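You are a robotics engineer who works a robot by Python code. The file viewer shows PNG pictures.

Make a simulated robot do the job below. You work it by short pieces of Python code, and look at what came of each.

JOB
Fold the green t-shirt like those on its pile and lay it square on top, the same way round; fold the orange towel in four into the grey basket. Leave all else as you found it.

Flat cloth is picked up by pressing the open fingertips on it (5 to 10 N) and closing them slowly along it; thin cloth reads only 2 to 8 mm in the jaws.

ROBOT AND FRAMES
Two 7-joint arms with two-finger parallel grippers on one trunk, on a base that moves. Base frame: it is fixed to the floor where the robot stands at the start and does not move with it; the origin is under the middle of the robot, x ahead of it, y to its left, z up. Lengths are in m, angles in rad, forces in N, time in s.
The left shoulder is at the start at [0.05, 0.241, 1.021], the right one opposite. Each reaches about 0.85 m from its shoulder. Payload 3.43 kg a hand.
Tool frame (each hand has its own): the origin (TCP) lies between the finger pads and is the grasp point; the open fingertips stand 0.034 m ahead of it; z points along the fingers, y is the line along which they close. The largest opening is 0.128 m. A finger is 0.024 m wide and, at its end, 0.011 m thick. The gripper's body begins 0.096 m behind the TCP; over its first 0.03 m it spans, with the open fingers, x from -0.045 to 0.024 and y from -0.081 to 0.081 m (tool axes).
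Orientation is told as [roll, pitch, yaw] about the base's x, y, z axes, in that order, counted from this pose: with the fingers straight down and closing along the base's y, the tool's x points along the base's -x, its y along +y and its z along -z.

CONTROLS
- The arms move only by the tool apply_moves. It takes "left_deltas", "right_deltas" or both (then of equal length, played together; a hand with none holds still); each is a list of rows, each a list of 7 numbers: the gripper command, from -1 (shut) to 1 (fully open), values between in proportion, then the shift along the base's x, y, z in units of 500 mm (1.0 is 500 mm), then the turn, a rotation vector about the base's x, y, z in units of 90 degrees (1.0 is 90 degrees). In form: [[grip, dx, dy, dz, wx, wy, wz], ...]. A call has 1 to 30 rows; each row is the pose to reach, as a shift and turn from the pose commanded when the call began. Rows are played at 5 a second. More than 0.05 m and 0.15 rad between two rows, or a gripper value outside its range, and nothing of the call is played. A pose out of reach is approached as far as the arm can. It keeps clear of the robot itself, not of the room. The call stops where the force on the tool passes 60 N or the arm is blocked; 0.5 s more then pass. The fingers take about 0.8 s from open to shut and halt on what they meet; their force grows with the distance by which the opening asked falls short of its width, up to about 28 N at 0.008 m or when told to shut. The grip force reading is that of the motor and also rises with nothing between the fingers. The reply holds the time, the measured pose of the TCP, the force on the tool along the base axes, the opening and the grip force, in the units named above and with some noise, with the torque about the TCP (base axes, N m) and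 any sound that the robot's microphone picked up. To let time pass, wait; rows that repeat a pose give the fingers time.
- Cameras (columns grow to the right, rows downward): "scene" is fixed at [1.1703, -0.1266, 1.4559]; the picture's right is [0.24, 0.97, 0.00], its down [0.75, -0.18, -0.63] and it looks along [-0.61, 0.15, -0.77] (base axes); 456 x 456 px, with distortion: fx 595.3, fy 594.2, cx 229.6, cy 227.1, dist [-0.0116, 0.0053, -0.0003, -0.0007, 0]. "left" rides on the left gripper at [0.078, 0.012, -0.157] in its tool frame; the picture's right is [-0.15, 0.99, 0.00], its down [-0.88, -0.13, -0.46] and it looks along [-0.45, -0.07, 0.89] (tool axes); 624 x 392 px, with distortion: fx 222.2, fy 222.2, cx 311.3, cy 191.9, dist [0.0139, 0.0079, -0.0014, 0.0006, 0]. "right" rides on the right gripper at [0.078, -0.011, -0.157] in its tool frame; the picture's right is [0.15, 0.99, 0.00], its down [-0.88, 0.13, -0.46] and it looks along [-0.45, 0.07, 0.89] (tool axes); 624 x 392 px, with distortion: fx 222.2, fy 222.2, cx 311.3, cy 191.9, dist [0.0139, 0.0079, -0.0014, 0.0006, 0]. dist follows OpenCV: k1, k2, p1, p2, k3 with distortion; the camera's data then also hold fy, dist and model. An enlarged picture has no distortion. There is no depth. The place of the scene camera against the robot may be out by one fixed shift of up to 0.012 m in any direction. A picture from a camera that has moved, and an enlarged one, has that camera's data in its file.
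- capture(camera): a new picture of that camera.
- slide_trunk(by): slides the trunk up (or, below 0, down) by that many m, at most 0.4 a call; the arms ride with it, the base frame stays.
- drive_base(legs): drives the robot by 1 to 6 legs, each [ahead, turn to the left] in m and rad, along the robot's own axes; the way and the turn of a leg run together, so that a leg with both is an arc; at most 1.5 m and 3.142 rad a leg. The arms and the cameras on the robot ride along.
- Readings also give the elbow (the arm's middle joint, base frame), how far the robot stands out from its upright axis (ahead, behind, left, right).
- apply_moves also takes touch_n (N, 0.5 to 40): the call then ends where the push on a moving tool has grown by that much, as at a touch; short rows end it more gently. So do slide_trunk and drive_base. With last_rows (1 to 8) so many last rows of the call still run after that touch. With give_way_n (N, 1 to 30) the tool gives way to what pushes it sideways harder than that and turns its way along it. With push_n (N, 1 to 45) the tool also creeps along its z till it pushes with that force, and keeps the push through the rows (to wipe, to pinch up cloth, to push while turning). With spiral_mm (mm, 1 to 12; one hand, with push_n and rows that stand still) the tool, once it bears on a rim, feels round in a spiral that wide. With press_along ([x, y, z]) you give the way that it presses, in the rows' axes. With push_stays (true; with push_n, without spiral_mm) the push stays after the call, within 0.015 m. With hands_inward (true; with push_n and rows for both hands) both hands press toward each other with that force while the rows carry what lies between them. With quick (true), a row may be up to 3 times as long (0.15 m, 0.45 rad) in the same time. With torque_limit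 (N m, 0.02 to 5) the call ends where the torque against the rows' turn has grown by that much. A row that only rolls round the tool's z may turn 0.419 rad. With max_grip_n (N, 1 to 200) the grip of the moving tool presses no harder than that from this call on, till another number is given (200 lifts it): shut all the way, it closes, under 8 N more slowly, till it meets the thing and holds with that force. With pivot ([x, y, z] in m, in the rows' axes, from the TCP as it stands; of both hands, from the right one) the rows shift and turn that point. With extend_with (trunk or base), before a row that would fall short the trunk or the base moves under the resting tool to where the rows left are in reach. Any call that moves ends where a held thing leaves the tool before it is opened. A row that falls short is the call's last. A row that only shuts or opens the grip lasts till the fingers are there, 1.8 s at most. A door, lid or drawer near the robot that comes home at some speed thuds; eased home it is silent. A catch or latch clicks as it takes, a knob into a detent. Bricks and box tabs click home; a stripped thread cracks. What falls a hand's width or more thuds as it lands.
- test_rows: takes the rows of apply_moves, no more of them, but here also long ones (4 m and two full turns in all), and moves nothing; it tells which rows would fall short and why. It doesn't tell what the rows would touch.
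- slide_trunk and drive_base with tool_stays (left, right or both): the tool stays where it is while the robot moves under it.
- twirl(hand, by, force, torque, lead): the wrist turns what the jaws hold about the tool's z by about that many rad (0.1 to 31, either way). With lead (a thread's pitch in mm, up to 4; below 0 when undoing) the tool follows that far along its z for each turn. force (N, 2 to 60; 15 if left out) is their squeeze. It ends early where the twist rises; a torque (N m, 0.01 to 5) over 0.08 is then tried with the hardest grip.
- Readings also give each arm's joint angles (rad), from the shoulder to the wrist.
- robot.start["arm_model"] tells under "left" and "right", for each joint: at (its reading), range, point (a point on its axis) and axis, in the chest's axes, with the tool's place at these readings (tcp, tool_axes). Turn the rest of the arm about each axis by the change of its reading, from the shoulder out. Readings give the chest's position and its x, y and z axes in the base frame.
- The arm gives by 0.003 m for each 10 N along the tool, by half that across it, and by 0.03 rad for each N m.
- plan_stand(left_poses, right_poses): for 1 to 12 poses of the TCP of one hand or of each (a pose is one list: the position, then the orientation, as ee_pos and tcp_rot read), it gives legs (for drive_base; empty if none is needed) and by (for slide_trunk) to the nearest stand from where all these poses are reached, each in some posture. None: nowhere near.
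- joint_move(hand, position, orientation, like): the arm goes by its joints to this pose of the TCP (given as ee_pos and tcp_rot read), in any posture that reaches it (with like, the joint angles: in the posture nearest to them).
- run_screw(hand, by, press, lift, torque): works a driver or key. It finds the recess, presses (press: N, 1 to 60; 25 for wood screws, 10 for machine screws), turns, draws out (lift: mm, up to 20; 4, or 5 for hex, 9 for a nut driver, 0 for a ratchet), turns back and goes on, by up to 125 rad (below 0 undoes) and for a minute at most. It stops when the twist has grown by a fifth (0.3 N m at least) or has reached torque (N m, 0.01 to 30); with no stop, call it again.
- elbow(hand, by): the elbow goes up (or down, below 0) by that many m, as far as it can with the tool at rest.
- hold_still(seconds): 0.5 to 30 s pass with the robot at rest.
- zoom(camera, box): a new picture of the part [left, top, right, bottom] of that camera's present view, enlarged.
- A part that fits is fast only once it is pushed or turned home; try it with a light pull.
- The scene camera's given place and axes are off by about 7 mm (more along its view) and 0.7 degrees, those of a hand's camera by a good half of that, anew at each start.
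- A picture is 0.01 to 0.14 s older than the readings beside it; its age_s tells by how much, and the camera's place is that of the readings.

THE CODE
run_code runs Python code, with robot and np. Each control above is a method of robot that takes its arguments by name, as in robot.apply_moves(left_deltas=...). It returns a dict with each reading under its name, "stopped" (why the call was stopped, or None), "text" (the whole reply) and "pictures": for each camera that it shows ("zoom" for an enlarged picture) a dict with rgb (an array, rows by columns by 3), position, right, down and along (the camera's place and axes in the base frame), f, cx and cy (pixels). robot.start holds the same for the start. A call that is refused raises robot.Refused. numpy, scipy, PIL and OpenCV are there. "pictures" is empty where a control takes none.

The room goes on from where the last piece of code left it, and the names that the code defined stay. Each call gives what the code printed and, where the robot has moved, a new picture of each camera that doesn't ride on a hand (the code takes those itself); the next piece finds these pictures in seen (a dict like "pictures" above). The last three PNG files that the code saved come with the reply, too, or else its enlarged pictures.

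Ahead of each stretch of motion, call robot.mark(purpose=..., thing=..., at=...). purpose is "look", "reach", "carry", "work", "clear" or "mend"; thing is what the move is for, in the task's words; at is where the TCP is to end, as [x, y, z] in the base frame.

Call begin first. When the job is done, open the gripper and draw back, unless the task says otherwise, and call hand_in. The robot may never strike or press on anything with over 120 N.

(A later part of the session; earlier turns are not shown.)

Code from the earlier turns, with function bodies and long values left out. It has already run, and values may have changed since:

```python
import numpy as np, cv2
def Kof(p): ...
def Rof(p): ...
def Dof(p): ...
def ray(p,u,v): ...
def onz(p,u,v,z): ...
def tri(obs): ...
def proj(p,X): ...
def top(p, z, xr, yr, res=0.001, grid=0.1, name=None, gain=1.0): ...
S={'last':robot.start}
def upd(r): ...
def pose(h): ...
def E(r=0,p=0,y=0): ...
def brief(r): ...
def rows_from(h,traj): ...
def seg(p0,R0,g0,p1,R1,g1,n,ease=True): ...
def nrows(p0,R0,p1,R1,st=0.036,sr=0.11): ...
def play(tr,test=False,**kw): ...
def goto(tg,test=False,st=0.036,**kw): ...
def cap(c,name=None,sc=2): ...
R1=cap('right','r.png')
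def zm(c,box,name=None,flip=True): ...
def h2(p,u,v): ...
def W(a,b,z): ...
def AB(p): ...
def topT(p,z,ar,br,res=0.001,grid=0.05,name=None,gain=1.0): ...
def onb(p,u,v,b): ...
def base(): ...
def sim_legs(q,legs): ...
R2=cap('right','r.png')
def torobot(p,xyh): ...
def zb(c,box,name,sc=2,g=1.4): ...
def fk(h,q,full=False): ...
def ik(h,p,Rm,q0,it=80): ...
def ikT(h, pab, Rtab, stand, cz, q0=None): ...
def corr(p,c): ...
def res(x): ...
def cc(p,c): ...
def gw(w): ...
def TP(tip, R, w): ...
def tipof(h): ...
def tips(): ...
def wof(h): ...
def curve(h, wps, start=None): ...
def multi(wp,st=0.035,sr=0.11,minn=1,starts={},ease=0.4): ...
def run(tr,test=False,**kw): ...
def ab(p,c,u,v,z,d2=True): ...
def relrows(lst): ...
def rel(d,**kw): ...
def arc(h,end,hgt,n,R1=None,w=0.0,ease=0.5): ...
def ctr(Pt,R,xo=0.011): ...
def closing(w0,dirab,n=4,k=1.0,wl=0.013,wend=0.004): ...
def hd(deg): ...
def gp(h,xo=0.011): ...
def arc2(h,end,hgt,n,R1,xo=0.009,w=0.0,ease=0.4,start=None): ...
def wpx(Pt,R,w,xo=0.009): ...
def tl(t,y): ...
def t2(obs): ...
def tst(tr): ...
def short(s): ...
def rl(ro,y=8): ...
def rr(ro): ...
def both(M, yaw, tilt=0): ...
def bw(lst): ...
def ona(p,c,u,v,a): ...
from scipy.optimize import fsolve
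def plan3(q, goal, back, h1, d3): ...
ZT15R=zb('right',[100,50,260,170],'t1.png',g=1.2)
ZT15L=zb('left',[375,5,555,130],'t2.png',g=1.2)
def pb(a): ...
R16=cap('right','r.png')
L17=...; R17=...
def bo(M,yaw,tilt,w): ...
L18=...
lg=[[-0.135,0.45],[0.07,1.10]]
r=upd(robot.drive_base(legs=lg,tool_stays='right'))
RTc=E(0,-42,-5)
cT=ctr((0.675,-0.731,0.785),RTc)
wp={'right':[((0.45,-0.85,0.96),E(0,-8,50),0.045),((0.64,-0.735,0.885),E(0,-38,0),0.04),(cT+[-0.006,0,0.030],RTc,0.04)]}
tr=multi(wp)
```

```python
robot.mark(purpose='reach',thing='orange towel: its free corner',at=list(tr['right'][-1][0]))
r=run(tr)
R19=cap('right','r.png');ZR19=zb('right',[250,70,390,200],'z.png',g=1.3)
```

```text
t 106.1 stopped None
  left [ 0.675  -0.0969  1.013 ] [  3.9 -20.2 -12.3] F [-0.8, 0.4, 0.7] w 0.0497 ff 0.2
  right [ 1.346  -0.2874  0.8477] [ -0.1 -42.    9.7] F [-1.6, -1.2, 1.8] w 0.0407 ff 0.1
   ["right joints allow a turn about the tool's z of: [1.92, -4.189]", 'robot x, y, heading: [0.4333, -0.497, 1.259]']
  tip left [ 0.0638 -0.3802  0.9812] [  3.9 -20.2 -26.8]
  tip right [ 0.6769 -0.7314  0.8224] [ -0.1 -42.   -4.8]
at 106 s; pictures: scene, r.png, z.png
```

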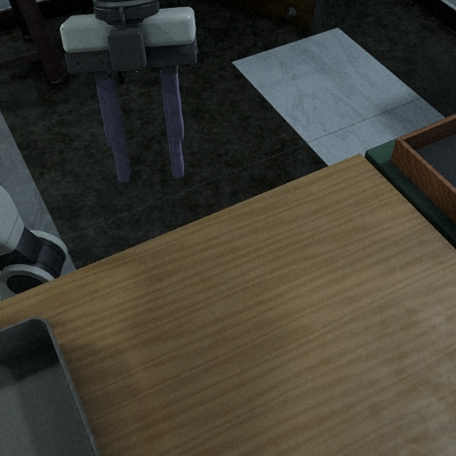

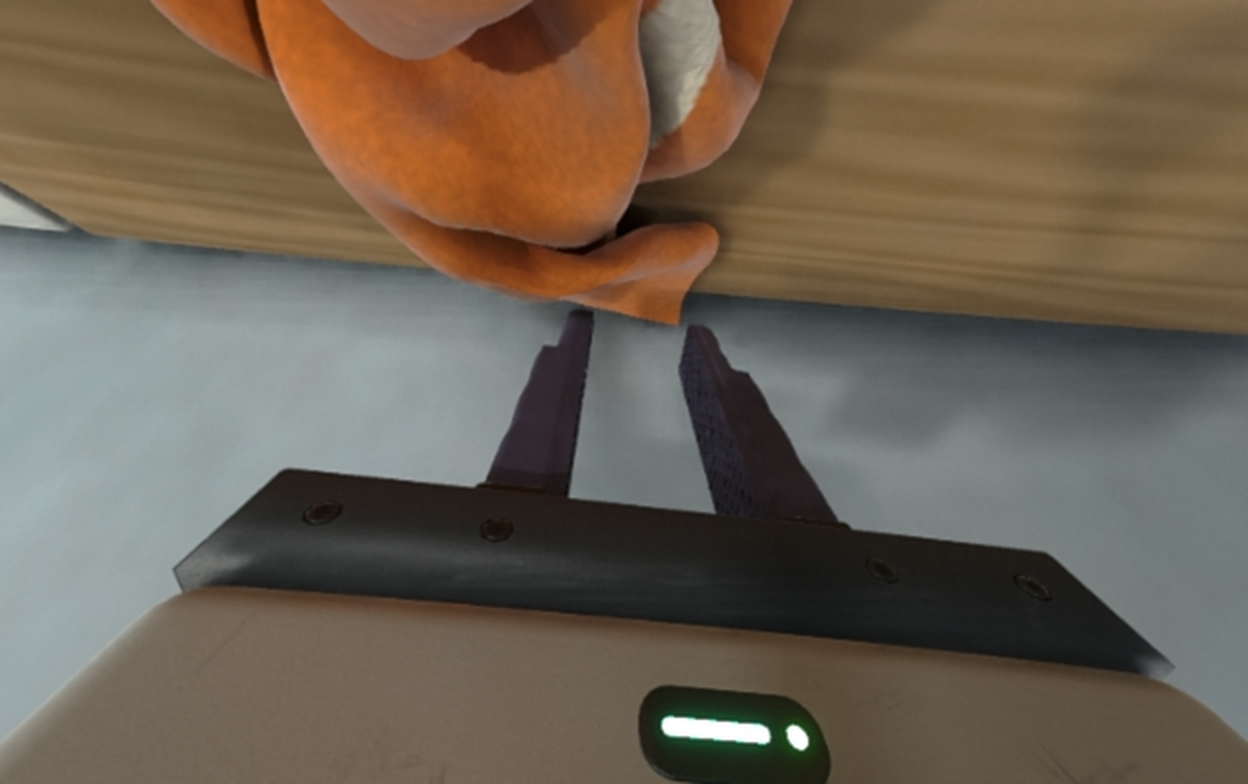

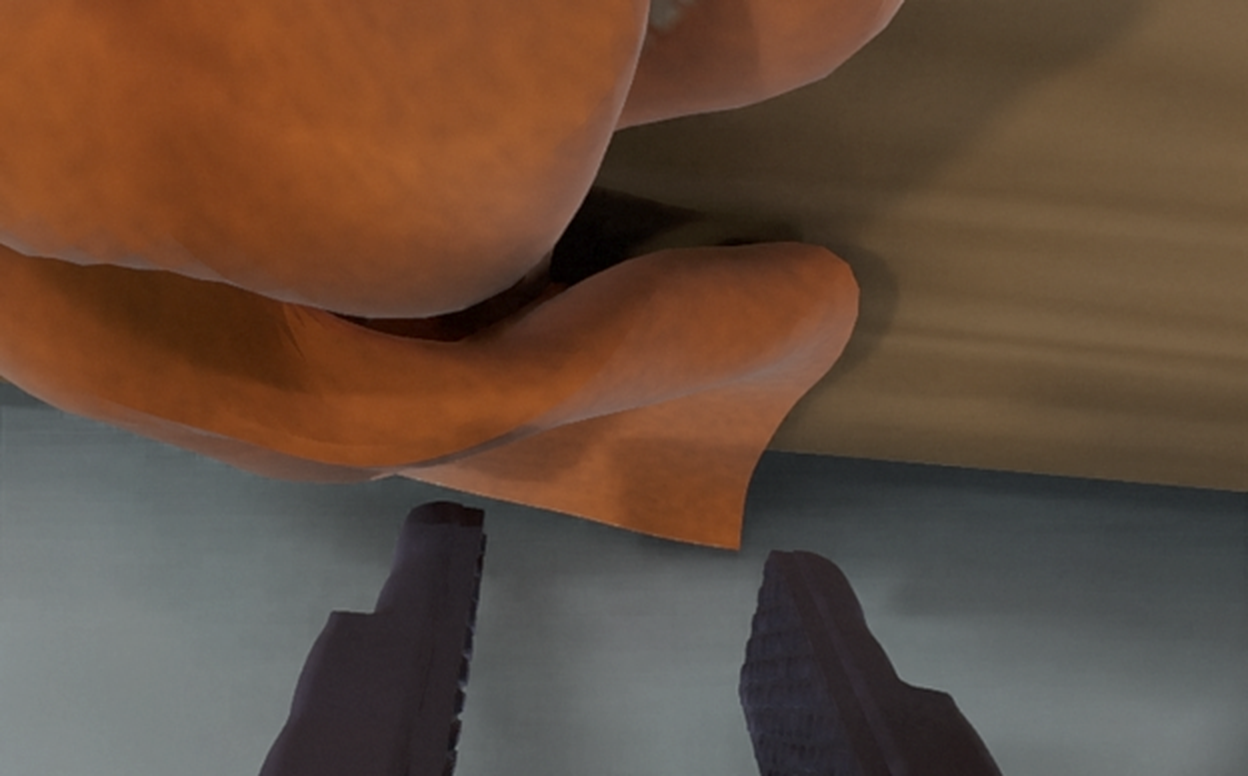

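```python
print(t2([(ZR19,'right',739,549),(ZT15R,'right',210,481),(ZT15L,'left',1106,115)]),ab(ZR19,'right',768,450,0.781),ab(ZR19,'right',800,402,0.785))
robot.mark(purpose='reach',thing='orange towel: pinch its corner',at=list(W(0.66,-0.73,0.816)))
r=rel({'right':[(0.04,0.004,0.001,-0.011),(0.04,0.006,0.002,-0.020)]+[(0.04,0.006,0.002,-0.026)]*4},push_n=8,press_along=[0,0,-1])
print(r['right_mean force'])
ZR20=zb('right',[250,90,390,220],'z.png',g=1.3)
```

```text
(array([ 0.7141, -0.7072,  0.7891]), array([0.0014, 0.001 , 0.0006])) [ 0.6922 -0.7043  0.781 ] [ 0.6717 -0.7024  0.785 ]
t 108.1 stopped None
  left [ 0.675  -0.0968  1.0128] [  3.8 -20.2 -12.3] F [-0.7, 0.5, 0.4] w 0.0497 ff 0.0
  right [ 1.3517 -0.2845  0.8178] [ -0.1 -42.    9.7] F [-1.9, -1.4, 0.5] w 0.0398 ff 0.0
   ["right joints allow a turn about the tool's z of: [1.92, -4.014]", 'robot x, y, heading: [0.4333, -0.4969, 1.259]']
  tip left [ 0.0638 -0.3802  0.981 ] [  3.8 -20.2 -26.8]
  tip right [ 0.6831 -0.73    0.7925] [ -0.1 -42.   -4.8]
[-1.72, -1.42, 0.57]
at 108 s; pictures: scene, z.png
```

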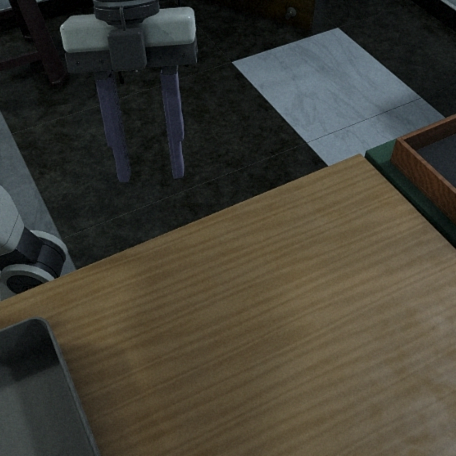

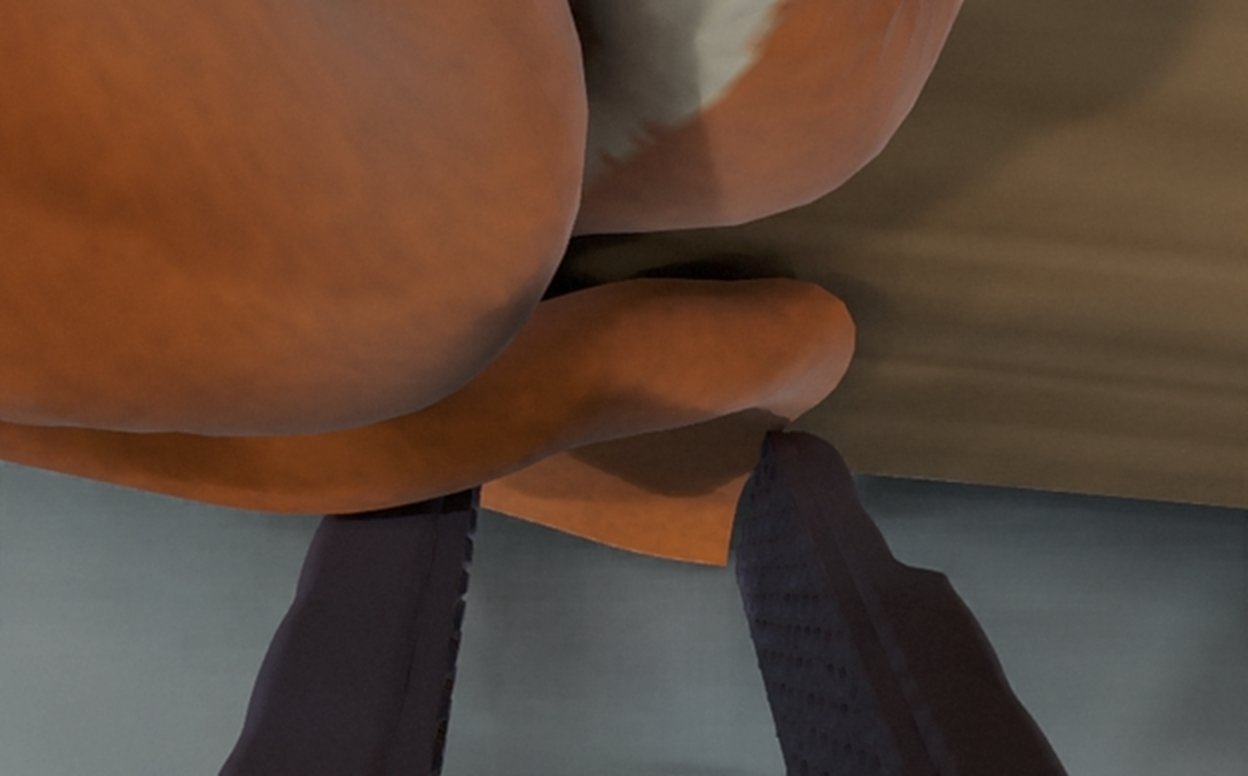

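```python
r=rel({'right':[(0.04,0.001,-0.004,-0.001)]+[(0.04,0.001,-0.004,-0.0025)]*4},push_n=9,press_along=[0,0,-1])
print(r['right_mean force'])
if r['right_ft_force'][2]>4:
    r=rel({'right':closing(0.04,hd(-95),n=4,k=0.5,wl=0.016,wend=0.005)},push_n=8,press_along=[0,0,-1])
ZR20=zb('right',[250,90,390,220],'z.png',g=1.3)
```

```text
t 109.3 stopped None
  left [ 0.674  -0.0969  1.013 ] [  3.9 -20.2 -12.3] F [-0.6, 0.3, 0.1] w 0.0497 ff 0.1
  right [ 1.353  -0.2861  0.816 ] [  0.3 -42.3   9.5] F [-4.6, -0.2, 9.5] w 0.0396 ff 0.0
   ["right joints allow a turn about the tool's z of: [1.92, -4.014]", 'robot x, y, heading: [0.4333, -0.4969, 1.259]']
  tip left [ 0.0628 -0.38    0.9812] [  3.9 -20.2 -26.8]
  tip right [ 0.6841 -0.7317  0.7908] [  0.3 -42.3  -5. ]
[-4.32, -0.31, 10.04]
t 110.9 stopped None
  left [ 0.6742 -0.0968  1.0131] [  3.9 -20.2 -12.3] F [-0.5, 0.3, 0.1] w 0.0497 ff 0.0
  right [ 1.355  -0.2936  0.8159] [  0.6 -42.7   9. ] F [-0.9, 0.8, 9.2] w 0.0062 ff 5.3
   ["right joints allow a turn about the tool's z of: [1.92, -4.014]", 'robot x, y, heading: [0.4333, -0.4969, 1.259]']
  tip left [ 0.063  -0.3799  0.9813] [  3.9 -20.2 -26.8]
  tip right [ 0.6843 -0.7395  0.7909] [  0.6 -42.7  -5.5]
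at 111 s; pictures: scene, z.png
```

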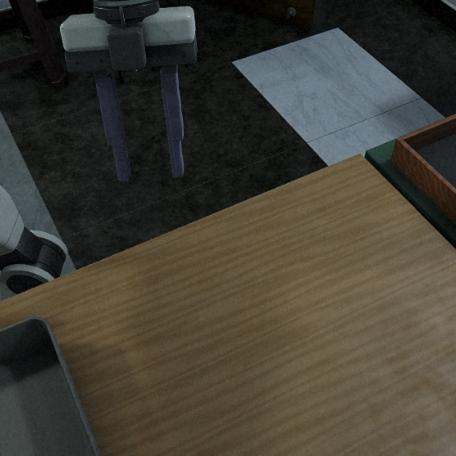

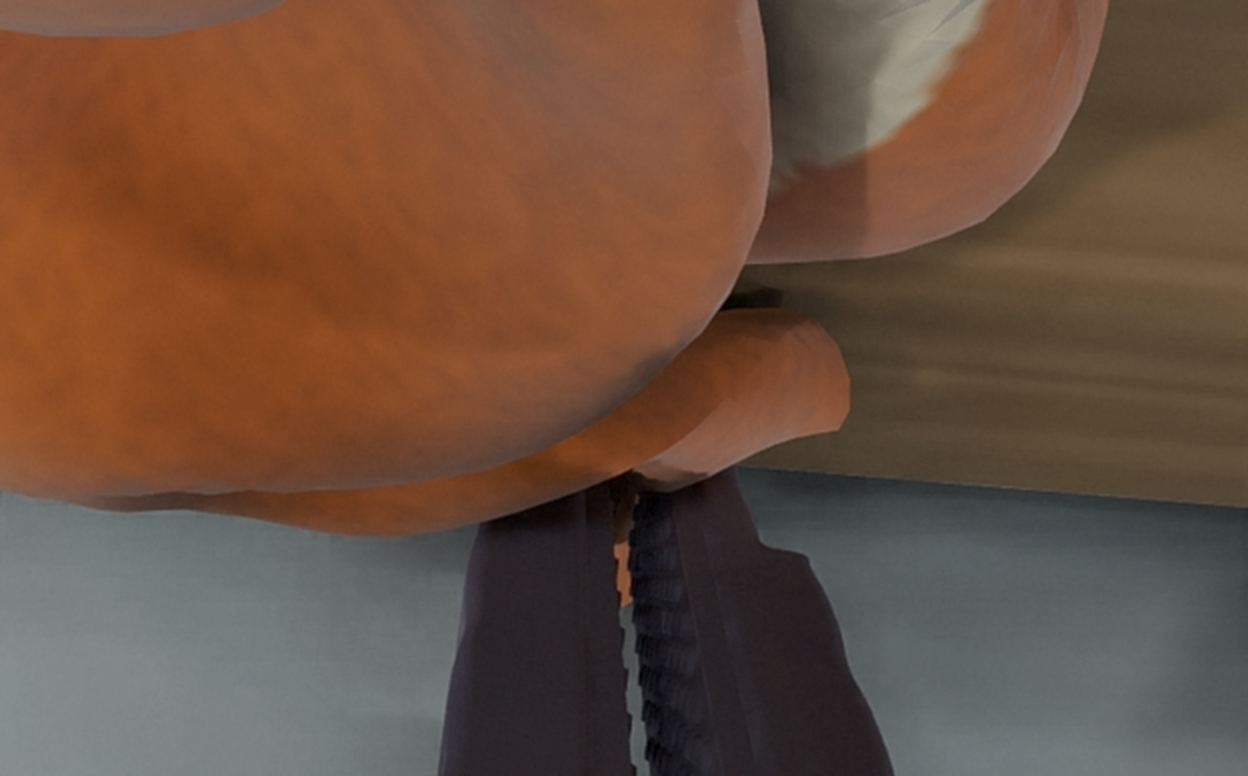

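```python
wp={'right':[((0.665,-0.738,0.86),E(0,-44,-4),0),((0.62,-0.73,1.02),E(0,-52,0),0),((0.585,-0.66,1.17),E(0,-60,8),0),((0.555,-0.52,1.215),E(0,-60,12),0),((0.52,-0.40,1.22),E(0,-58,12),0)]}
tr=multi(wp,st=0.03);t=tst({'right':tr['right']});print(len(tr['right']),t)
if 'every row' in t:
    robot.mark(purpose='carry',thing='orange towel, by its corner',at=list(tr['right'][-1][0]))
    r=run(tr,max_grip_n=22)
    print(r['right_joint angles'])
    L21=cap('left','l.png');R21=cap('right','r.png')
```

```text
23 every row is in reach
t 116.1 stopped None
  left [ 0.6752 -0.0968  1.0128] [  3.9 -20.1 -12.3] F [-0.7, 0.0, -0.5] w 0.0497 ff 0.0
  right [ 1.1076 -0.0175  1.2337] [ -1.  -57.4  27.4] F [-2.0, -1.2, 0.5] w 0.0043 ff 23.4
   ["right joints allow a turn about the tool's z of: [2.967, -4.189]", 'robot x, y, heading: [0.4333, -0.4969, 1.259]']
  tip left [ 0.0639 -0.3801  0.9809] [  3.9 -20.1 -26.8]
  tip right [ 0.519  -0.4026  1.2154] [ -1.  -57.4  12.9]
[1.798, 0.798, -1.297, 1.222, 0.651, -1.573, 1.002]
at 117 s; pictures: scene, l.png, r.png
```

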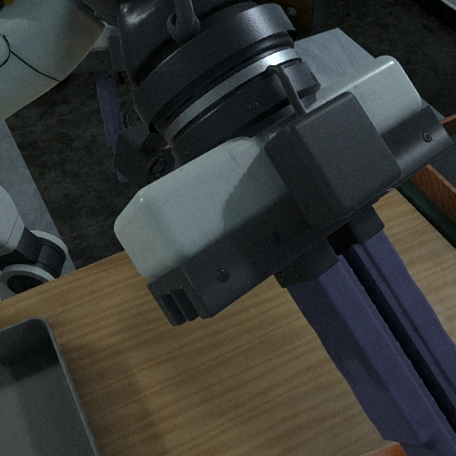

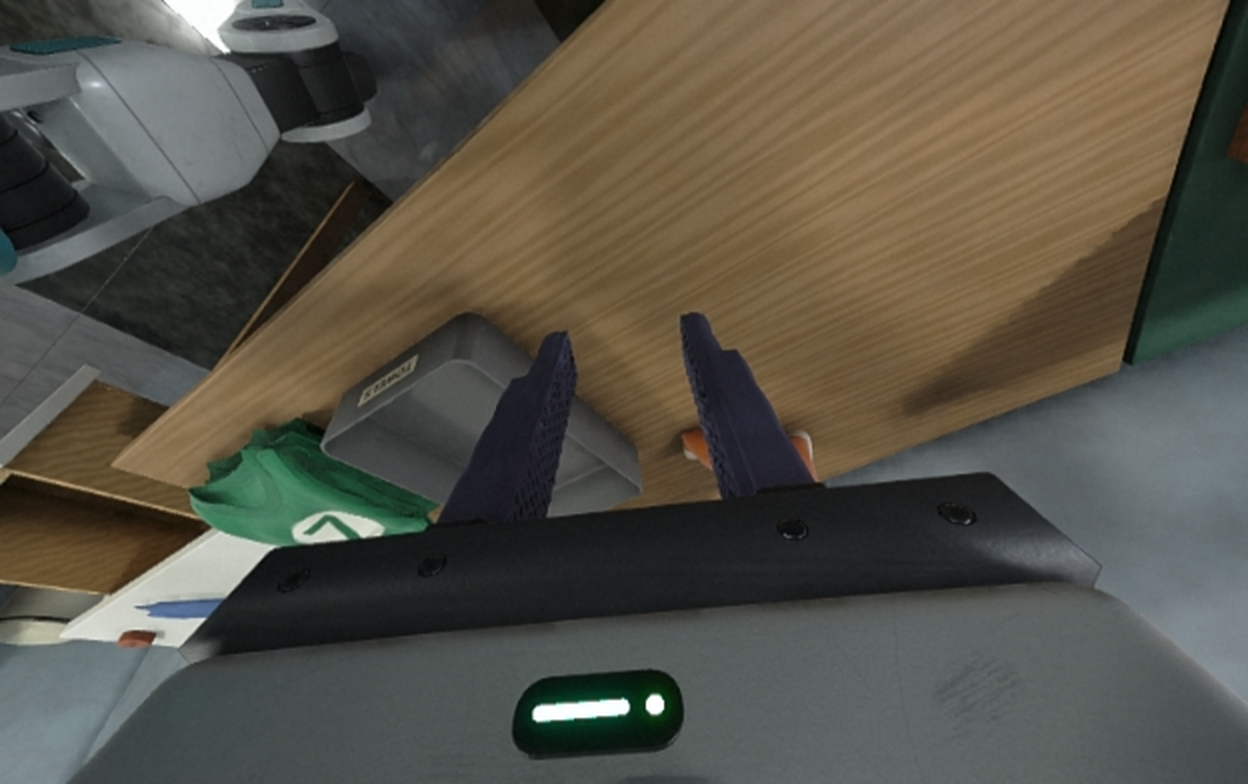

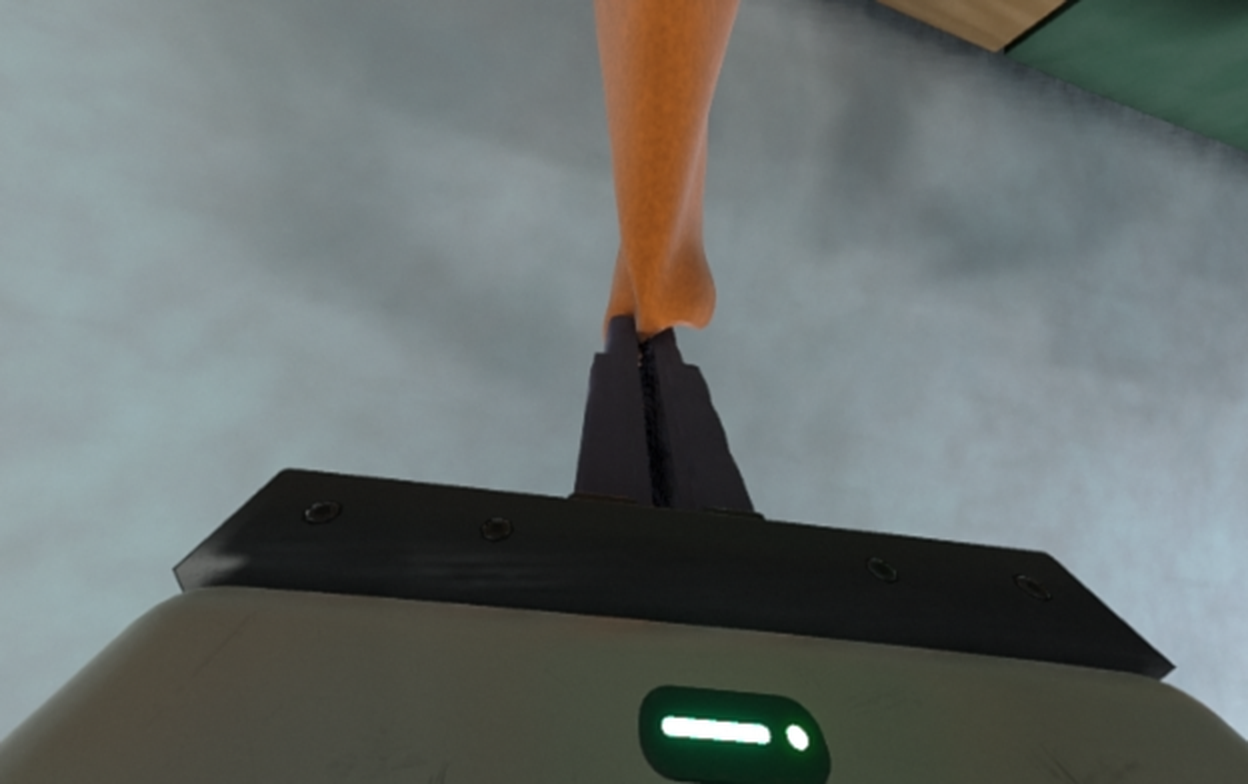

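```python
def plan4(q,goal,d1,h1,d3):
    f=lambda x: sim_legs(q,[[d1,h1-q[2]],[x[1],0],[x[0],goal[2]-h1]])[:2]-goal[:2]
    x=fsolve(f,[d3,0.3]);return [[d1,float(h1-q[2])],[float(x[1]),0.],[float(x[0]),float(goal[2]-h1)]]
lg=plan4(base(),np.array([-0.215,-0.30,0.0]),0.02,1.55,0.1);print(lg,[np.round(sim_legs(base(),lg[:i]),3) for i in (1,2,3)])
tR,RR=tipof('right');q0=np.array(S['last']['right_joint angles'])
for i in range(3):
    for s in [0.33,0.66,1]:
        st_=sim_legs(base(),lg[:i]+[[lg[i][0]*s,lg[i][1]*s]])
        q0,e,el=ikT('right',tR-RR.apply([0,0,-0.034]),RR,st_,1.171,q0);print(np.round(st_,2),np.round(q0,2),round(e,4),np.round(el,2))
```

```text
[[0.02, 0.544072741539178], [0.3317342679113156, 0.0], [0.08415201050594273, -1.55]] [array([-0.276, -0.685,  1.55 ]), array([-0.269, -0.353,  1.55 ]), array([-0.215, -0.3  ,  0.   ])]
[-0.28 -0.7   1.19] [ 1.81  1.12 -1.28  1.45  0.65 -1.67  1.01] 0.0 [ 0.27 -0.71  1.21]
[-0.28 -0.69  1.37] [ 1.84  1.43 -1.25  1.62  0.65 -1.73  0.97] 0.0 [ 0.28 -0.7   1.19]
[-0.28 -0.68  1.55] [ 1.89  1.73 -1.19  1.73  0.64 -1.78  0.87] 0.0 [ 0.27 -0.68  1.17]
[-0.27 -0.58  1.55] [ 1.96  2.   -1.1   1.9   0.73 -1.8   0.7 ] 0.0 [ 0.26 -0.64  1.14]
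[-0.27 -0.47  1.55] [ 2.03  2.22 -0.95  1.94  0.83 -1.8   0.46] 0.0 [ 0.22 -0.59  1.1 ]
[-0.27 -0.35  1.55] [ 2.05  2.38 -0.75  1.84  0.93 -1.78  0.18] 0.0 [ 0.19 -0.51  1.09]
[-0.26 -0.33  1.04] [ 2.09  1.89 -1.24  1.94  1.   -1.63  0.56] 0.0 [ 0.19 -0.62  1.14]
[-0.24 -0.31  0.53] [ 1.97  1.22 -1.45  1.75  1.06 -1.35  0.8 ] 0.0001 [ 0.16 -0.68  1.22]
[-0.22 -0.3   0.  ] [ 1.89  0.46 -1.45  1.32  1.14 -1.11  0.74] 0.0 [ 0.11 -0.66  1.26]
at 117 s; pictures: none, as the robot has not moved
```

```python
tr=multi({'left':[((-0.213,-0.297,1.03),E(0,-62,14),0.05)]});t=tst(tr);print(t)
if 'every row' in t:
    robot.mark(purpose='reach',thing='orange towel: a second corner',at=list(W(0.17,-0.14,1.045)))
    r=run(tr)
    robot.mark(purpose='carry',thing='orange towel, to the free part of the table',at=list(pose('right')[0]))
    r=upd(robot.drive_base(legs=lg,tool_stays='right'));brief(r);tips();print(base(),r['right_joint angles'])
    L22=cap('left','l.png')
```

```text
left hand would fall short: row 7, 8, 9 (row 7: joint 4 at its end (1 is at the shoulder); short by 0.036 m and 0.122 rad; the last pose is in reach with the trunk moved by -0.2 m; with extend_with the robot looks for a place from which the rows are in reach)
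at 119 s; pictures: scene
```

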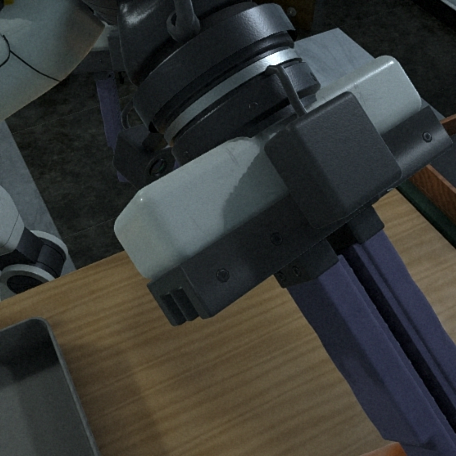

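```python
q=base();c,s=np.cos(q[2]),np.sin(q[2])
tr=multi({'left':[((q[0]+0.49*c-0.15*s,q[1]+0.49*s+0.15*c,1.04),E(0,-58,np.degrees(q[2])-42),0.05)]});t=tst(tr);print(t)
if 'every row' in t:
    robot.mark(purpose='reach',thing='orange towel: a second corner',at=list(W(0.26,-0.14,1.055)))
    r=run(tr);print(r['stands out'],AB(r['left_elbow']))
    robot.mark(purpose='carry',thing='orange towel, to the free part of the table',at=list(pose('right')[0]))
    r=upd(robot.drive_base(legs=lg,tool_stays='right'));brief(r);tips();print(base(),r['right_joint angles'])
    L22=cap('left','l.png')
```

```text
every row is in reach
t 122.2 stopped None
  left [4.1590e-01 9.0000e-04 1.0576e+00] [  0.  -58.   29.8] F [0.1, -0.7, -1.1] w 0.0497 ff 0.0
  right [ 1.1082 -0.0179  1.2334] [ -0.9 -57.4  27.4] F [-2.3, -0.6, -0.7] w 0.0043 ff 23.2
   ["left joints allow a turn about the tool's z of: [3.491, -2.618]", 'robot x, y, heading: [0.4333, -0.4969, 1.259]']
  tip left [-0.1463 -0.2098  1.0396] [ -0.  -58.   15.3]
  tip right [ 0.5195 -0.4031  1.2151] [ -0.9 -57.4  12.9]
[0.7, 0.28, 0.6, 0.53] [-0.6665182  -0.30069502  1.175     ]
t 146.7 stopped None
  left [0.8304 0.1637 1.0578] [  0.  -57.9 -30.3] F [0.0, -1.4, -0.6] w 0.0497 ff 0.1
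  right [ 1.1111 -0.0411  1.234 ] [ -0.5 -57.3  24.9] F [-0.3, 3.6, -2.6] w 0.0045 ff 23.1
   ['robot x, y, heading: [0.4064, -0.0963, 0.203]']
  tip left [ 0.2884 -0.1839  1.0397] [ -0.  -57.9 -44.8]
  tip right [ 0.5166 -0.4273  1.2156] [ -0.5 -57.3  10.4]
[-0.20762154 -0.3091633  -0.05007274] [1.857, 0.419, -1.395, 1.318, 1.098, -1.155, 0.756]
at 147 s; pictures: scene, l.png
```

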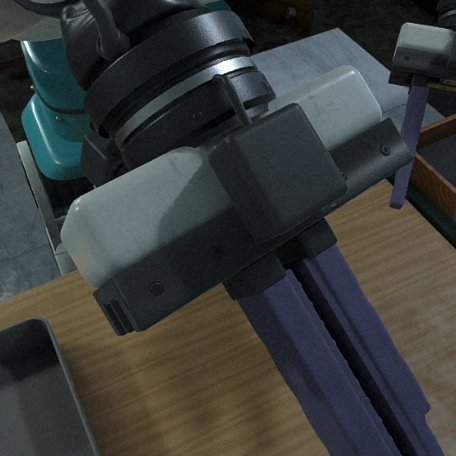

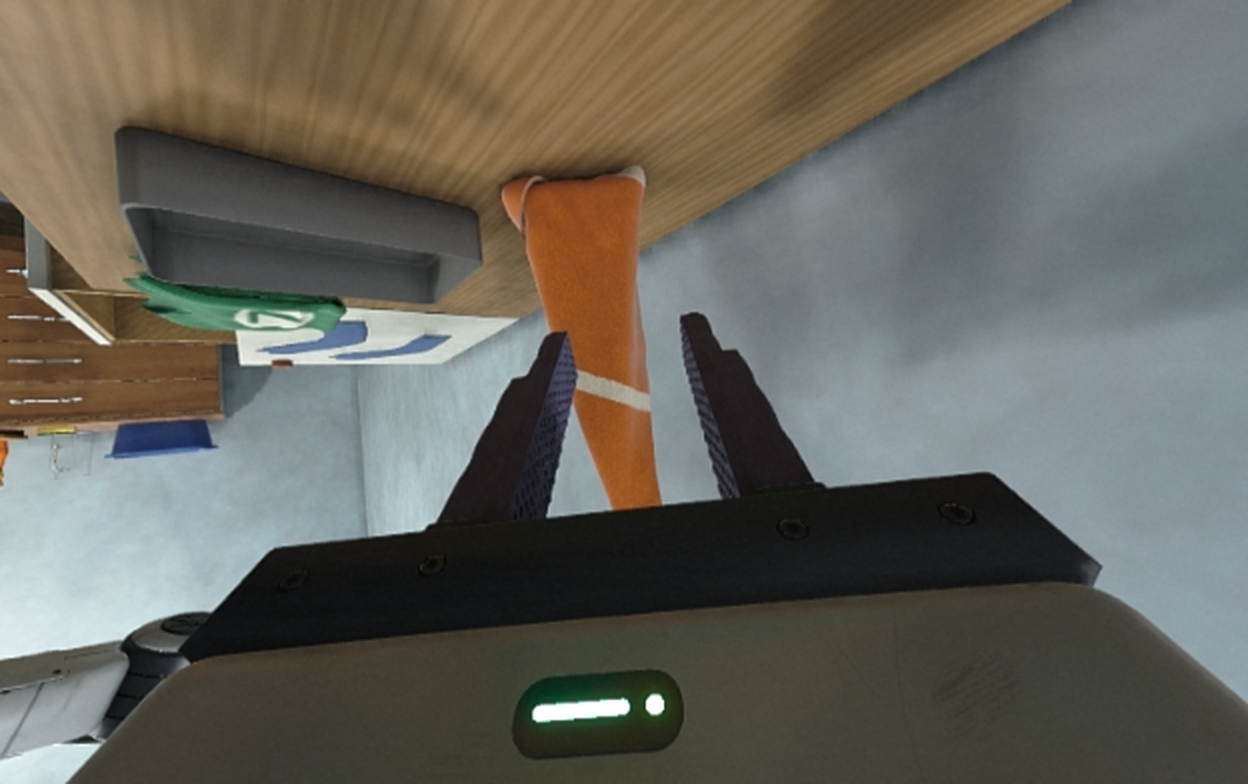

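```python
ZL22=zb('left',[215,65,385,265],'l.png',g=1.25);ZL22b=zb('left',[240,72,335,130],'l2.png',g=1.25)
```

```text
at 148 s; pictures: l.png, l2.png
```

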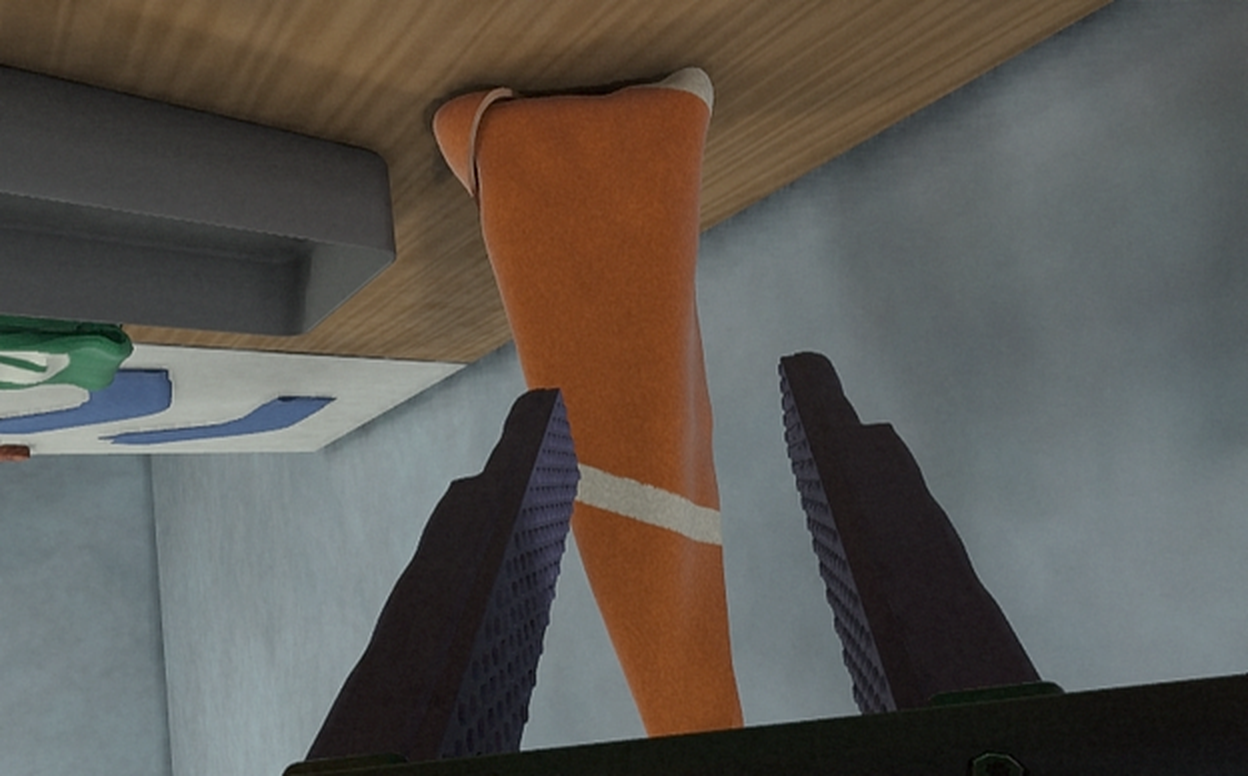

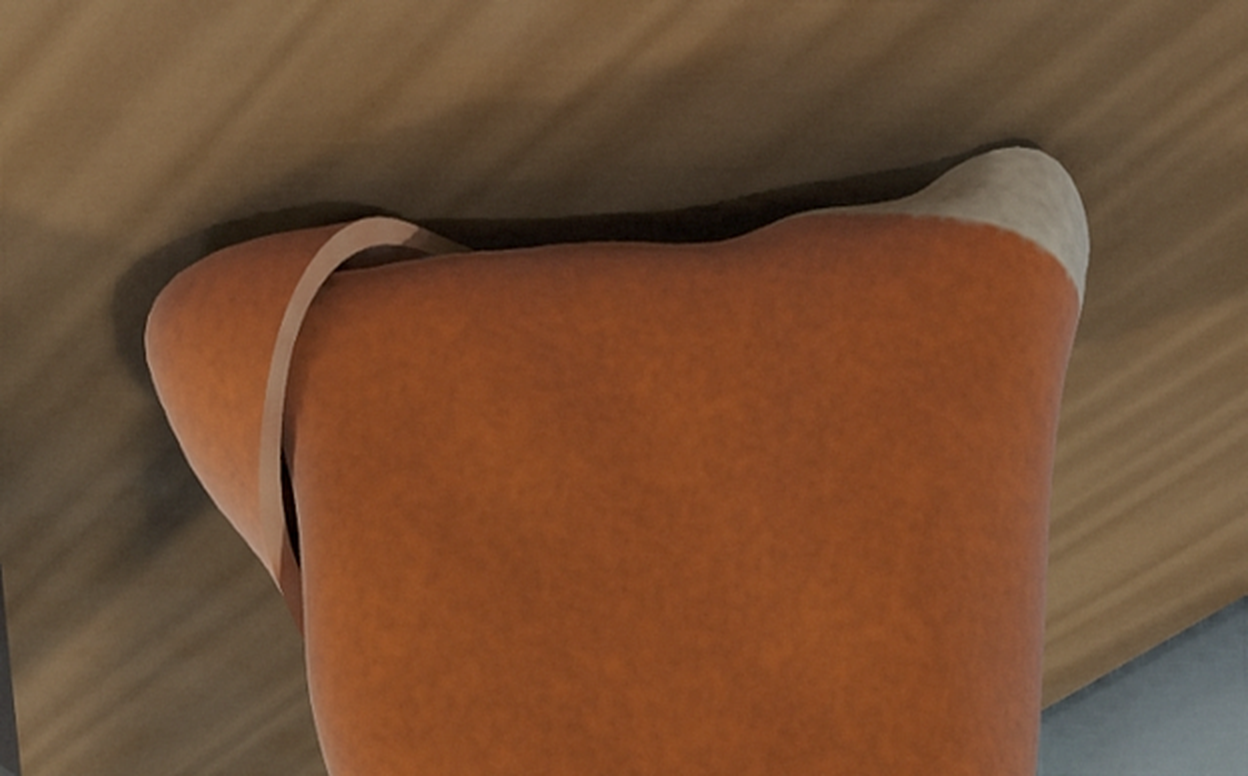

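```python
wp={'right':[((0.38,-0.39,1.30),E(0,-72,42),0),((0.24,-0.37,1.43),E(0,-86,82),0)],
    'left':[((0.24,-0.14,1.07),E(0,-68,-62),0.05),((0.20,-0.11,1.10),E(0,-78,-80),0.05)]}
tr=multi(wp,st=0.025,sr=0.08);t=tst(tr);print(len(tr['right']),t)
if 'every row' in t:
    robot.mark(purpose='carry',thing='orange towel: hang it free and turn its corners to the left hand',at=list(tr['right'][-1][0]))
    r=run(tr);print(r['right_joint angles'],r['left_joint angles'])
    L23=cap('left','l.png');Sc23=cap('scene','s.png')
```

```text
17 every row is in reach
t 151.4 stopped None
  left [0.7375 0.2285 1.1069] [  0.6 -77.8 -66.1] F [0.2, 0.8, 0.7] w 0.0497 ff 0.1
  right [ 0.8589 -0.0764  1.4328] [  0.6 -86.1  95.9] F [1.6, 1.4, -5.1] w 0.0043 ff 22.5
   ["left joints allow a turn about the tool's z of: [1.571, -4.363]", "right joints allow a turn about the tool's z of: [3.665, -2.793]", 'robot x, y, heading: [0.4064, -0.0963, 0.203]']
  tip left [ 0.2    -0.1103  1.0997] [  0.6 -77.8 -80.6]
  tip right [ 0.2402 -0.3696  1.4305] [  0.6 -86.1  81.4]
[1.674, 0.705, -0.723, 1.511, 2.316, -1.11, -0.4] [1.918, 1.651, -1.941, 1.965, 2.866, -1.038, -1.459]
at 152 s; pictures: scene, l.png, s.png
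```

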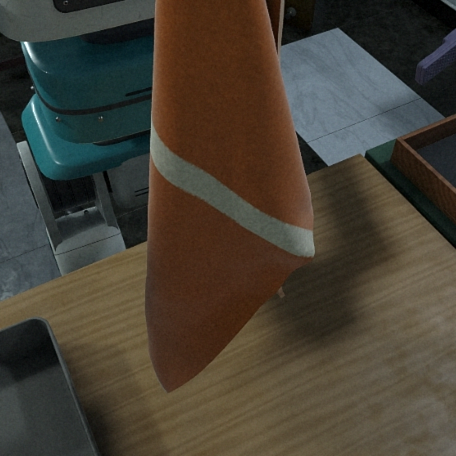

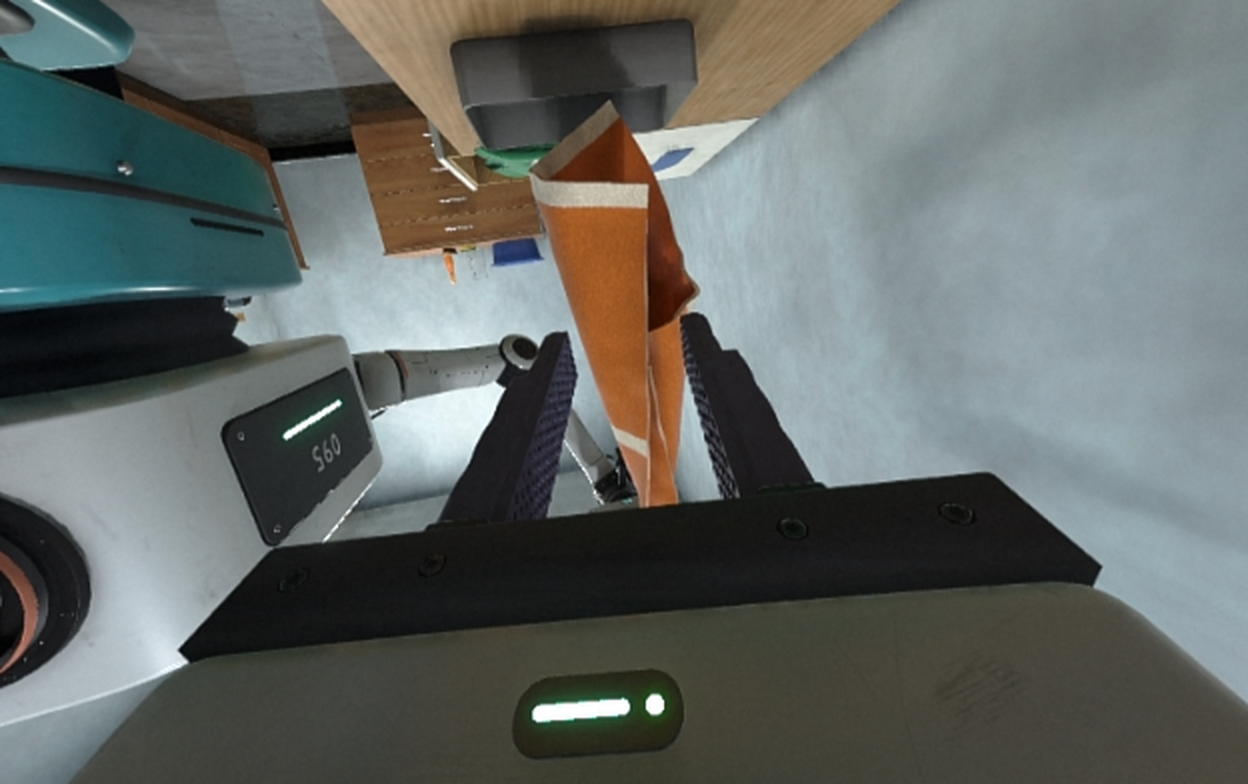

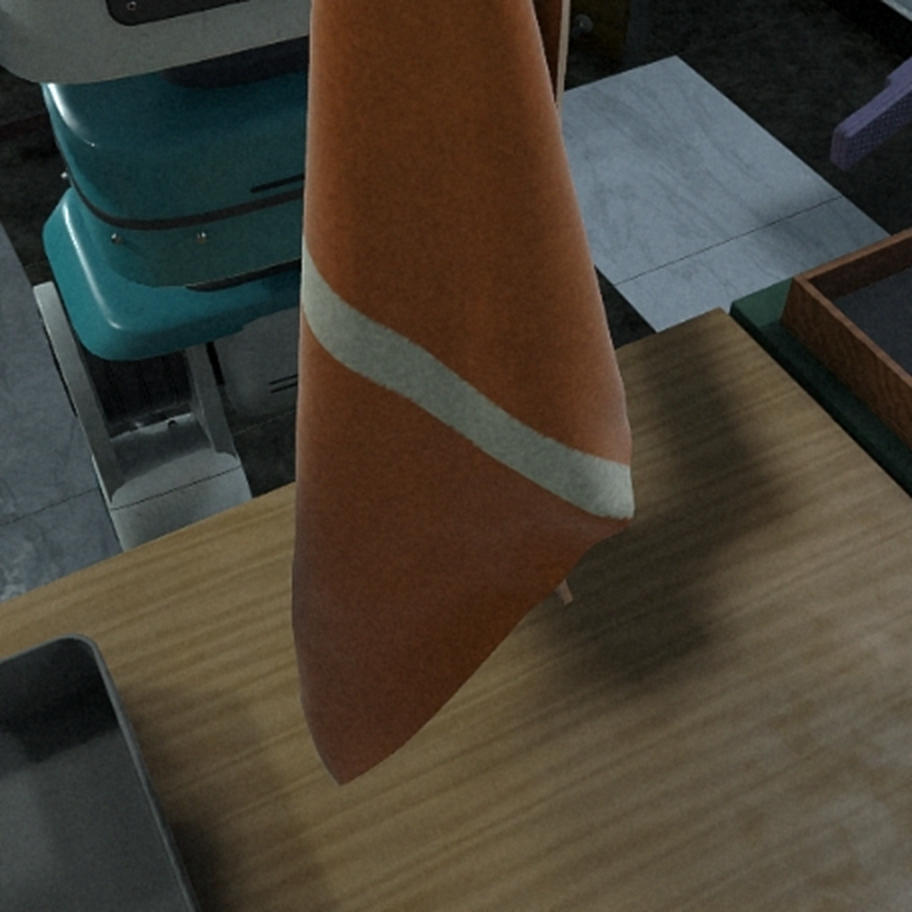

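```python
ZL23=zb('left',[250,40,370,260],'l.png',g=1.15);ZL23b=zb('left',[300,130,360,230],'l2.png',g=1.15);ZS23=zb('scene',[230,180,350,330],'s.png',g=1.8)
print('lowest',t2([(L23,'left',609,99),(Sc23,'scene',340,786)]))
print('long-edge corner',t2([(L23,'left',648,184),(Sc23,'scene',570,603)]))
print('stripe end',t2([(L23,'left',699,291),(Sc23,'scene',634,515)]))
```

```text
lowest (array([ 0.2655, -0.4579,  0.8853]), array([0.0038, 0.0038]))
long-edge corner (array([ 0.2763, -0.3393,  0.9928]), array([0.0076, 0.0076]))
stripe end (array([ 0.3107, -0.3379,  1.0963]), array([0.0039, 0.0039]))
at 156 s; pictures: l.png, l2.png, s.png
```

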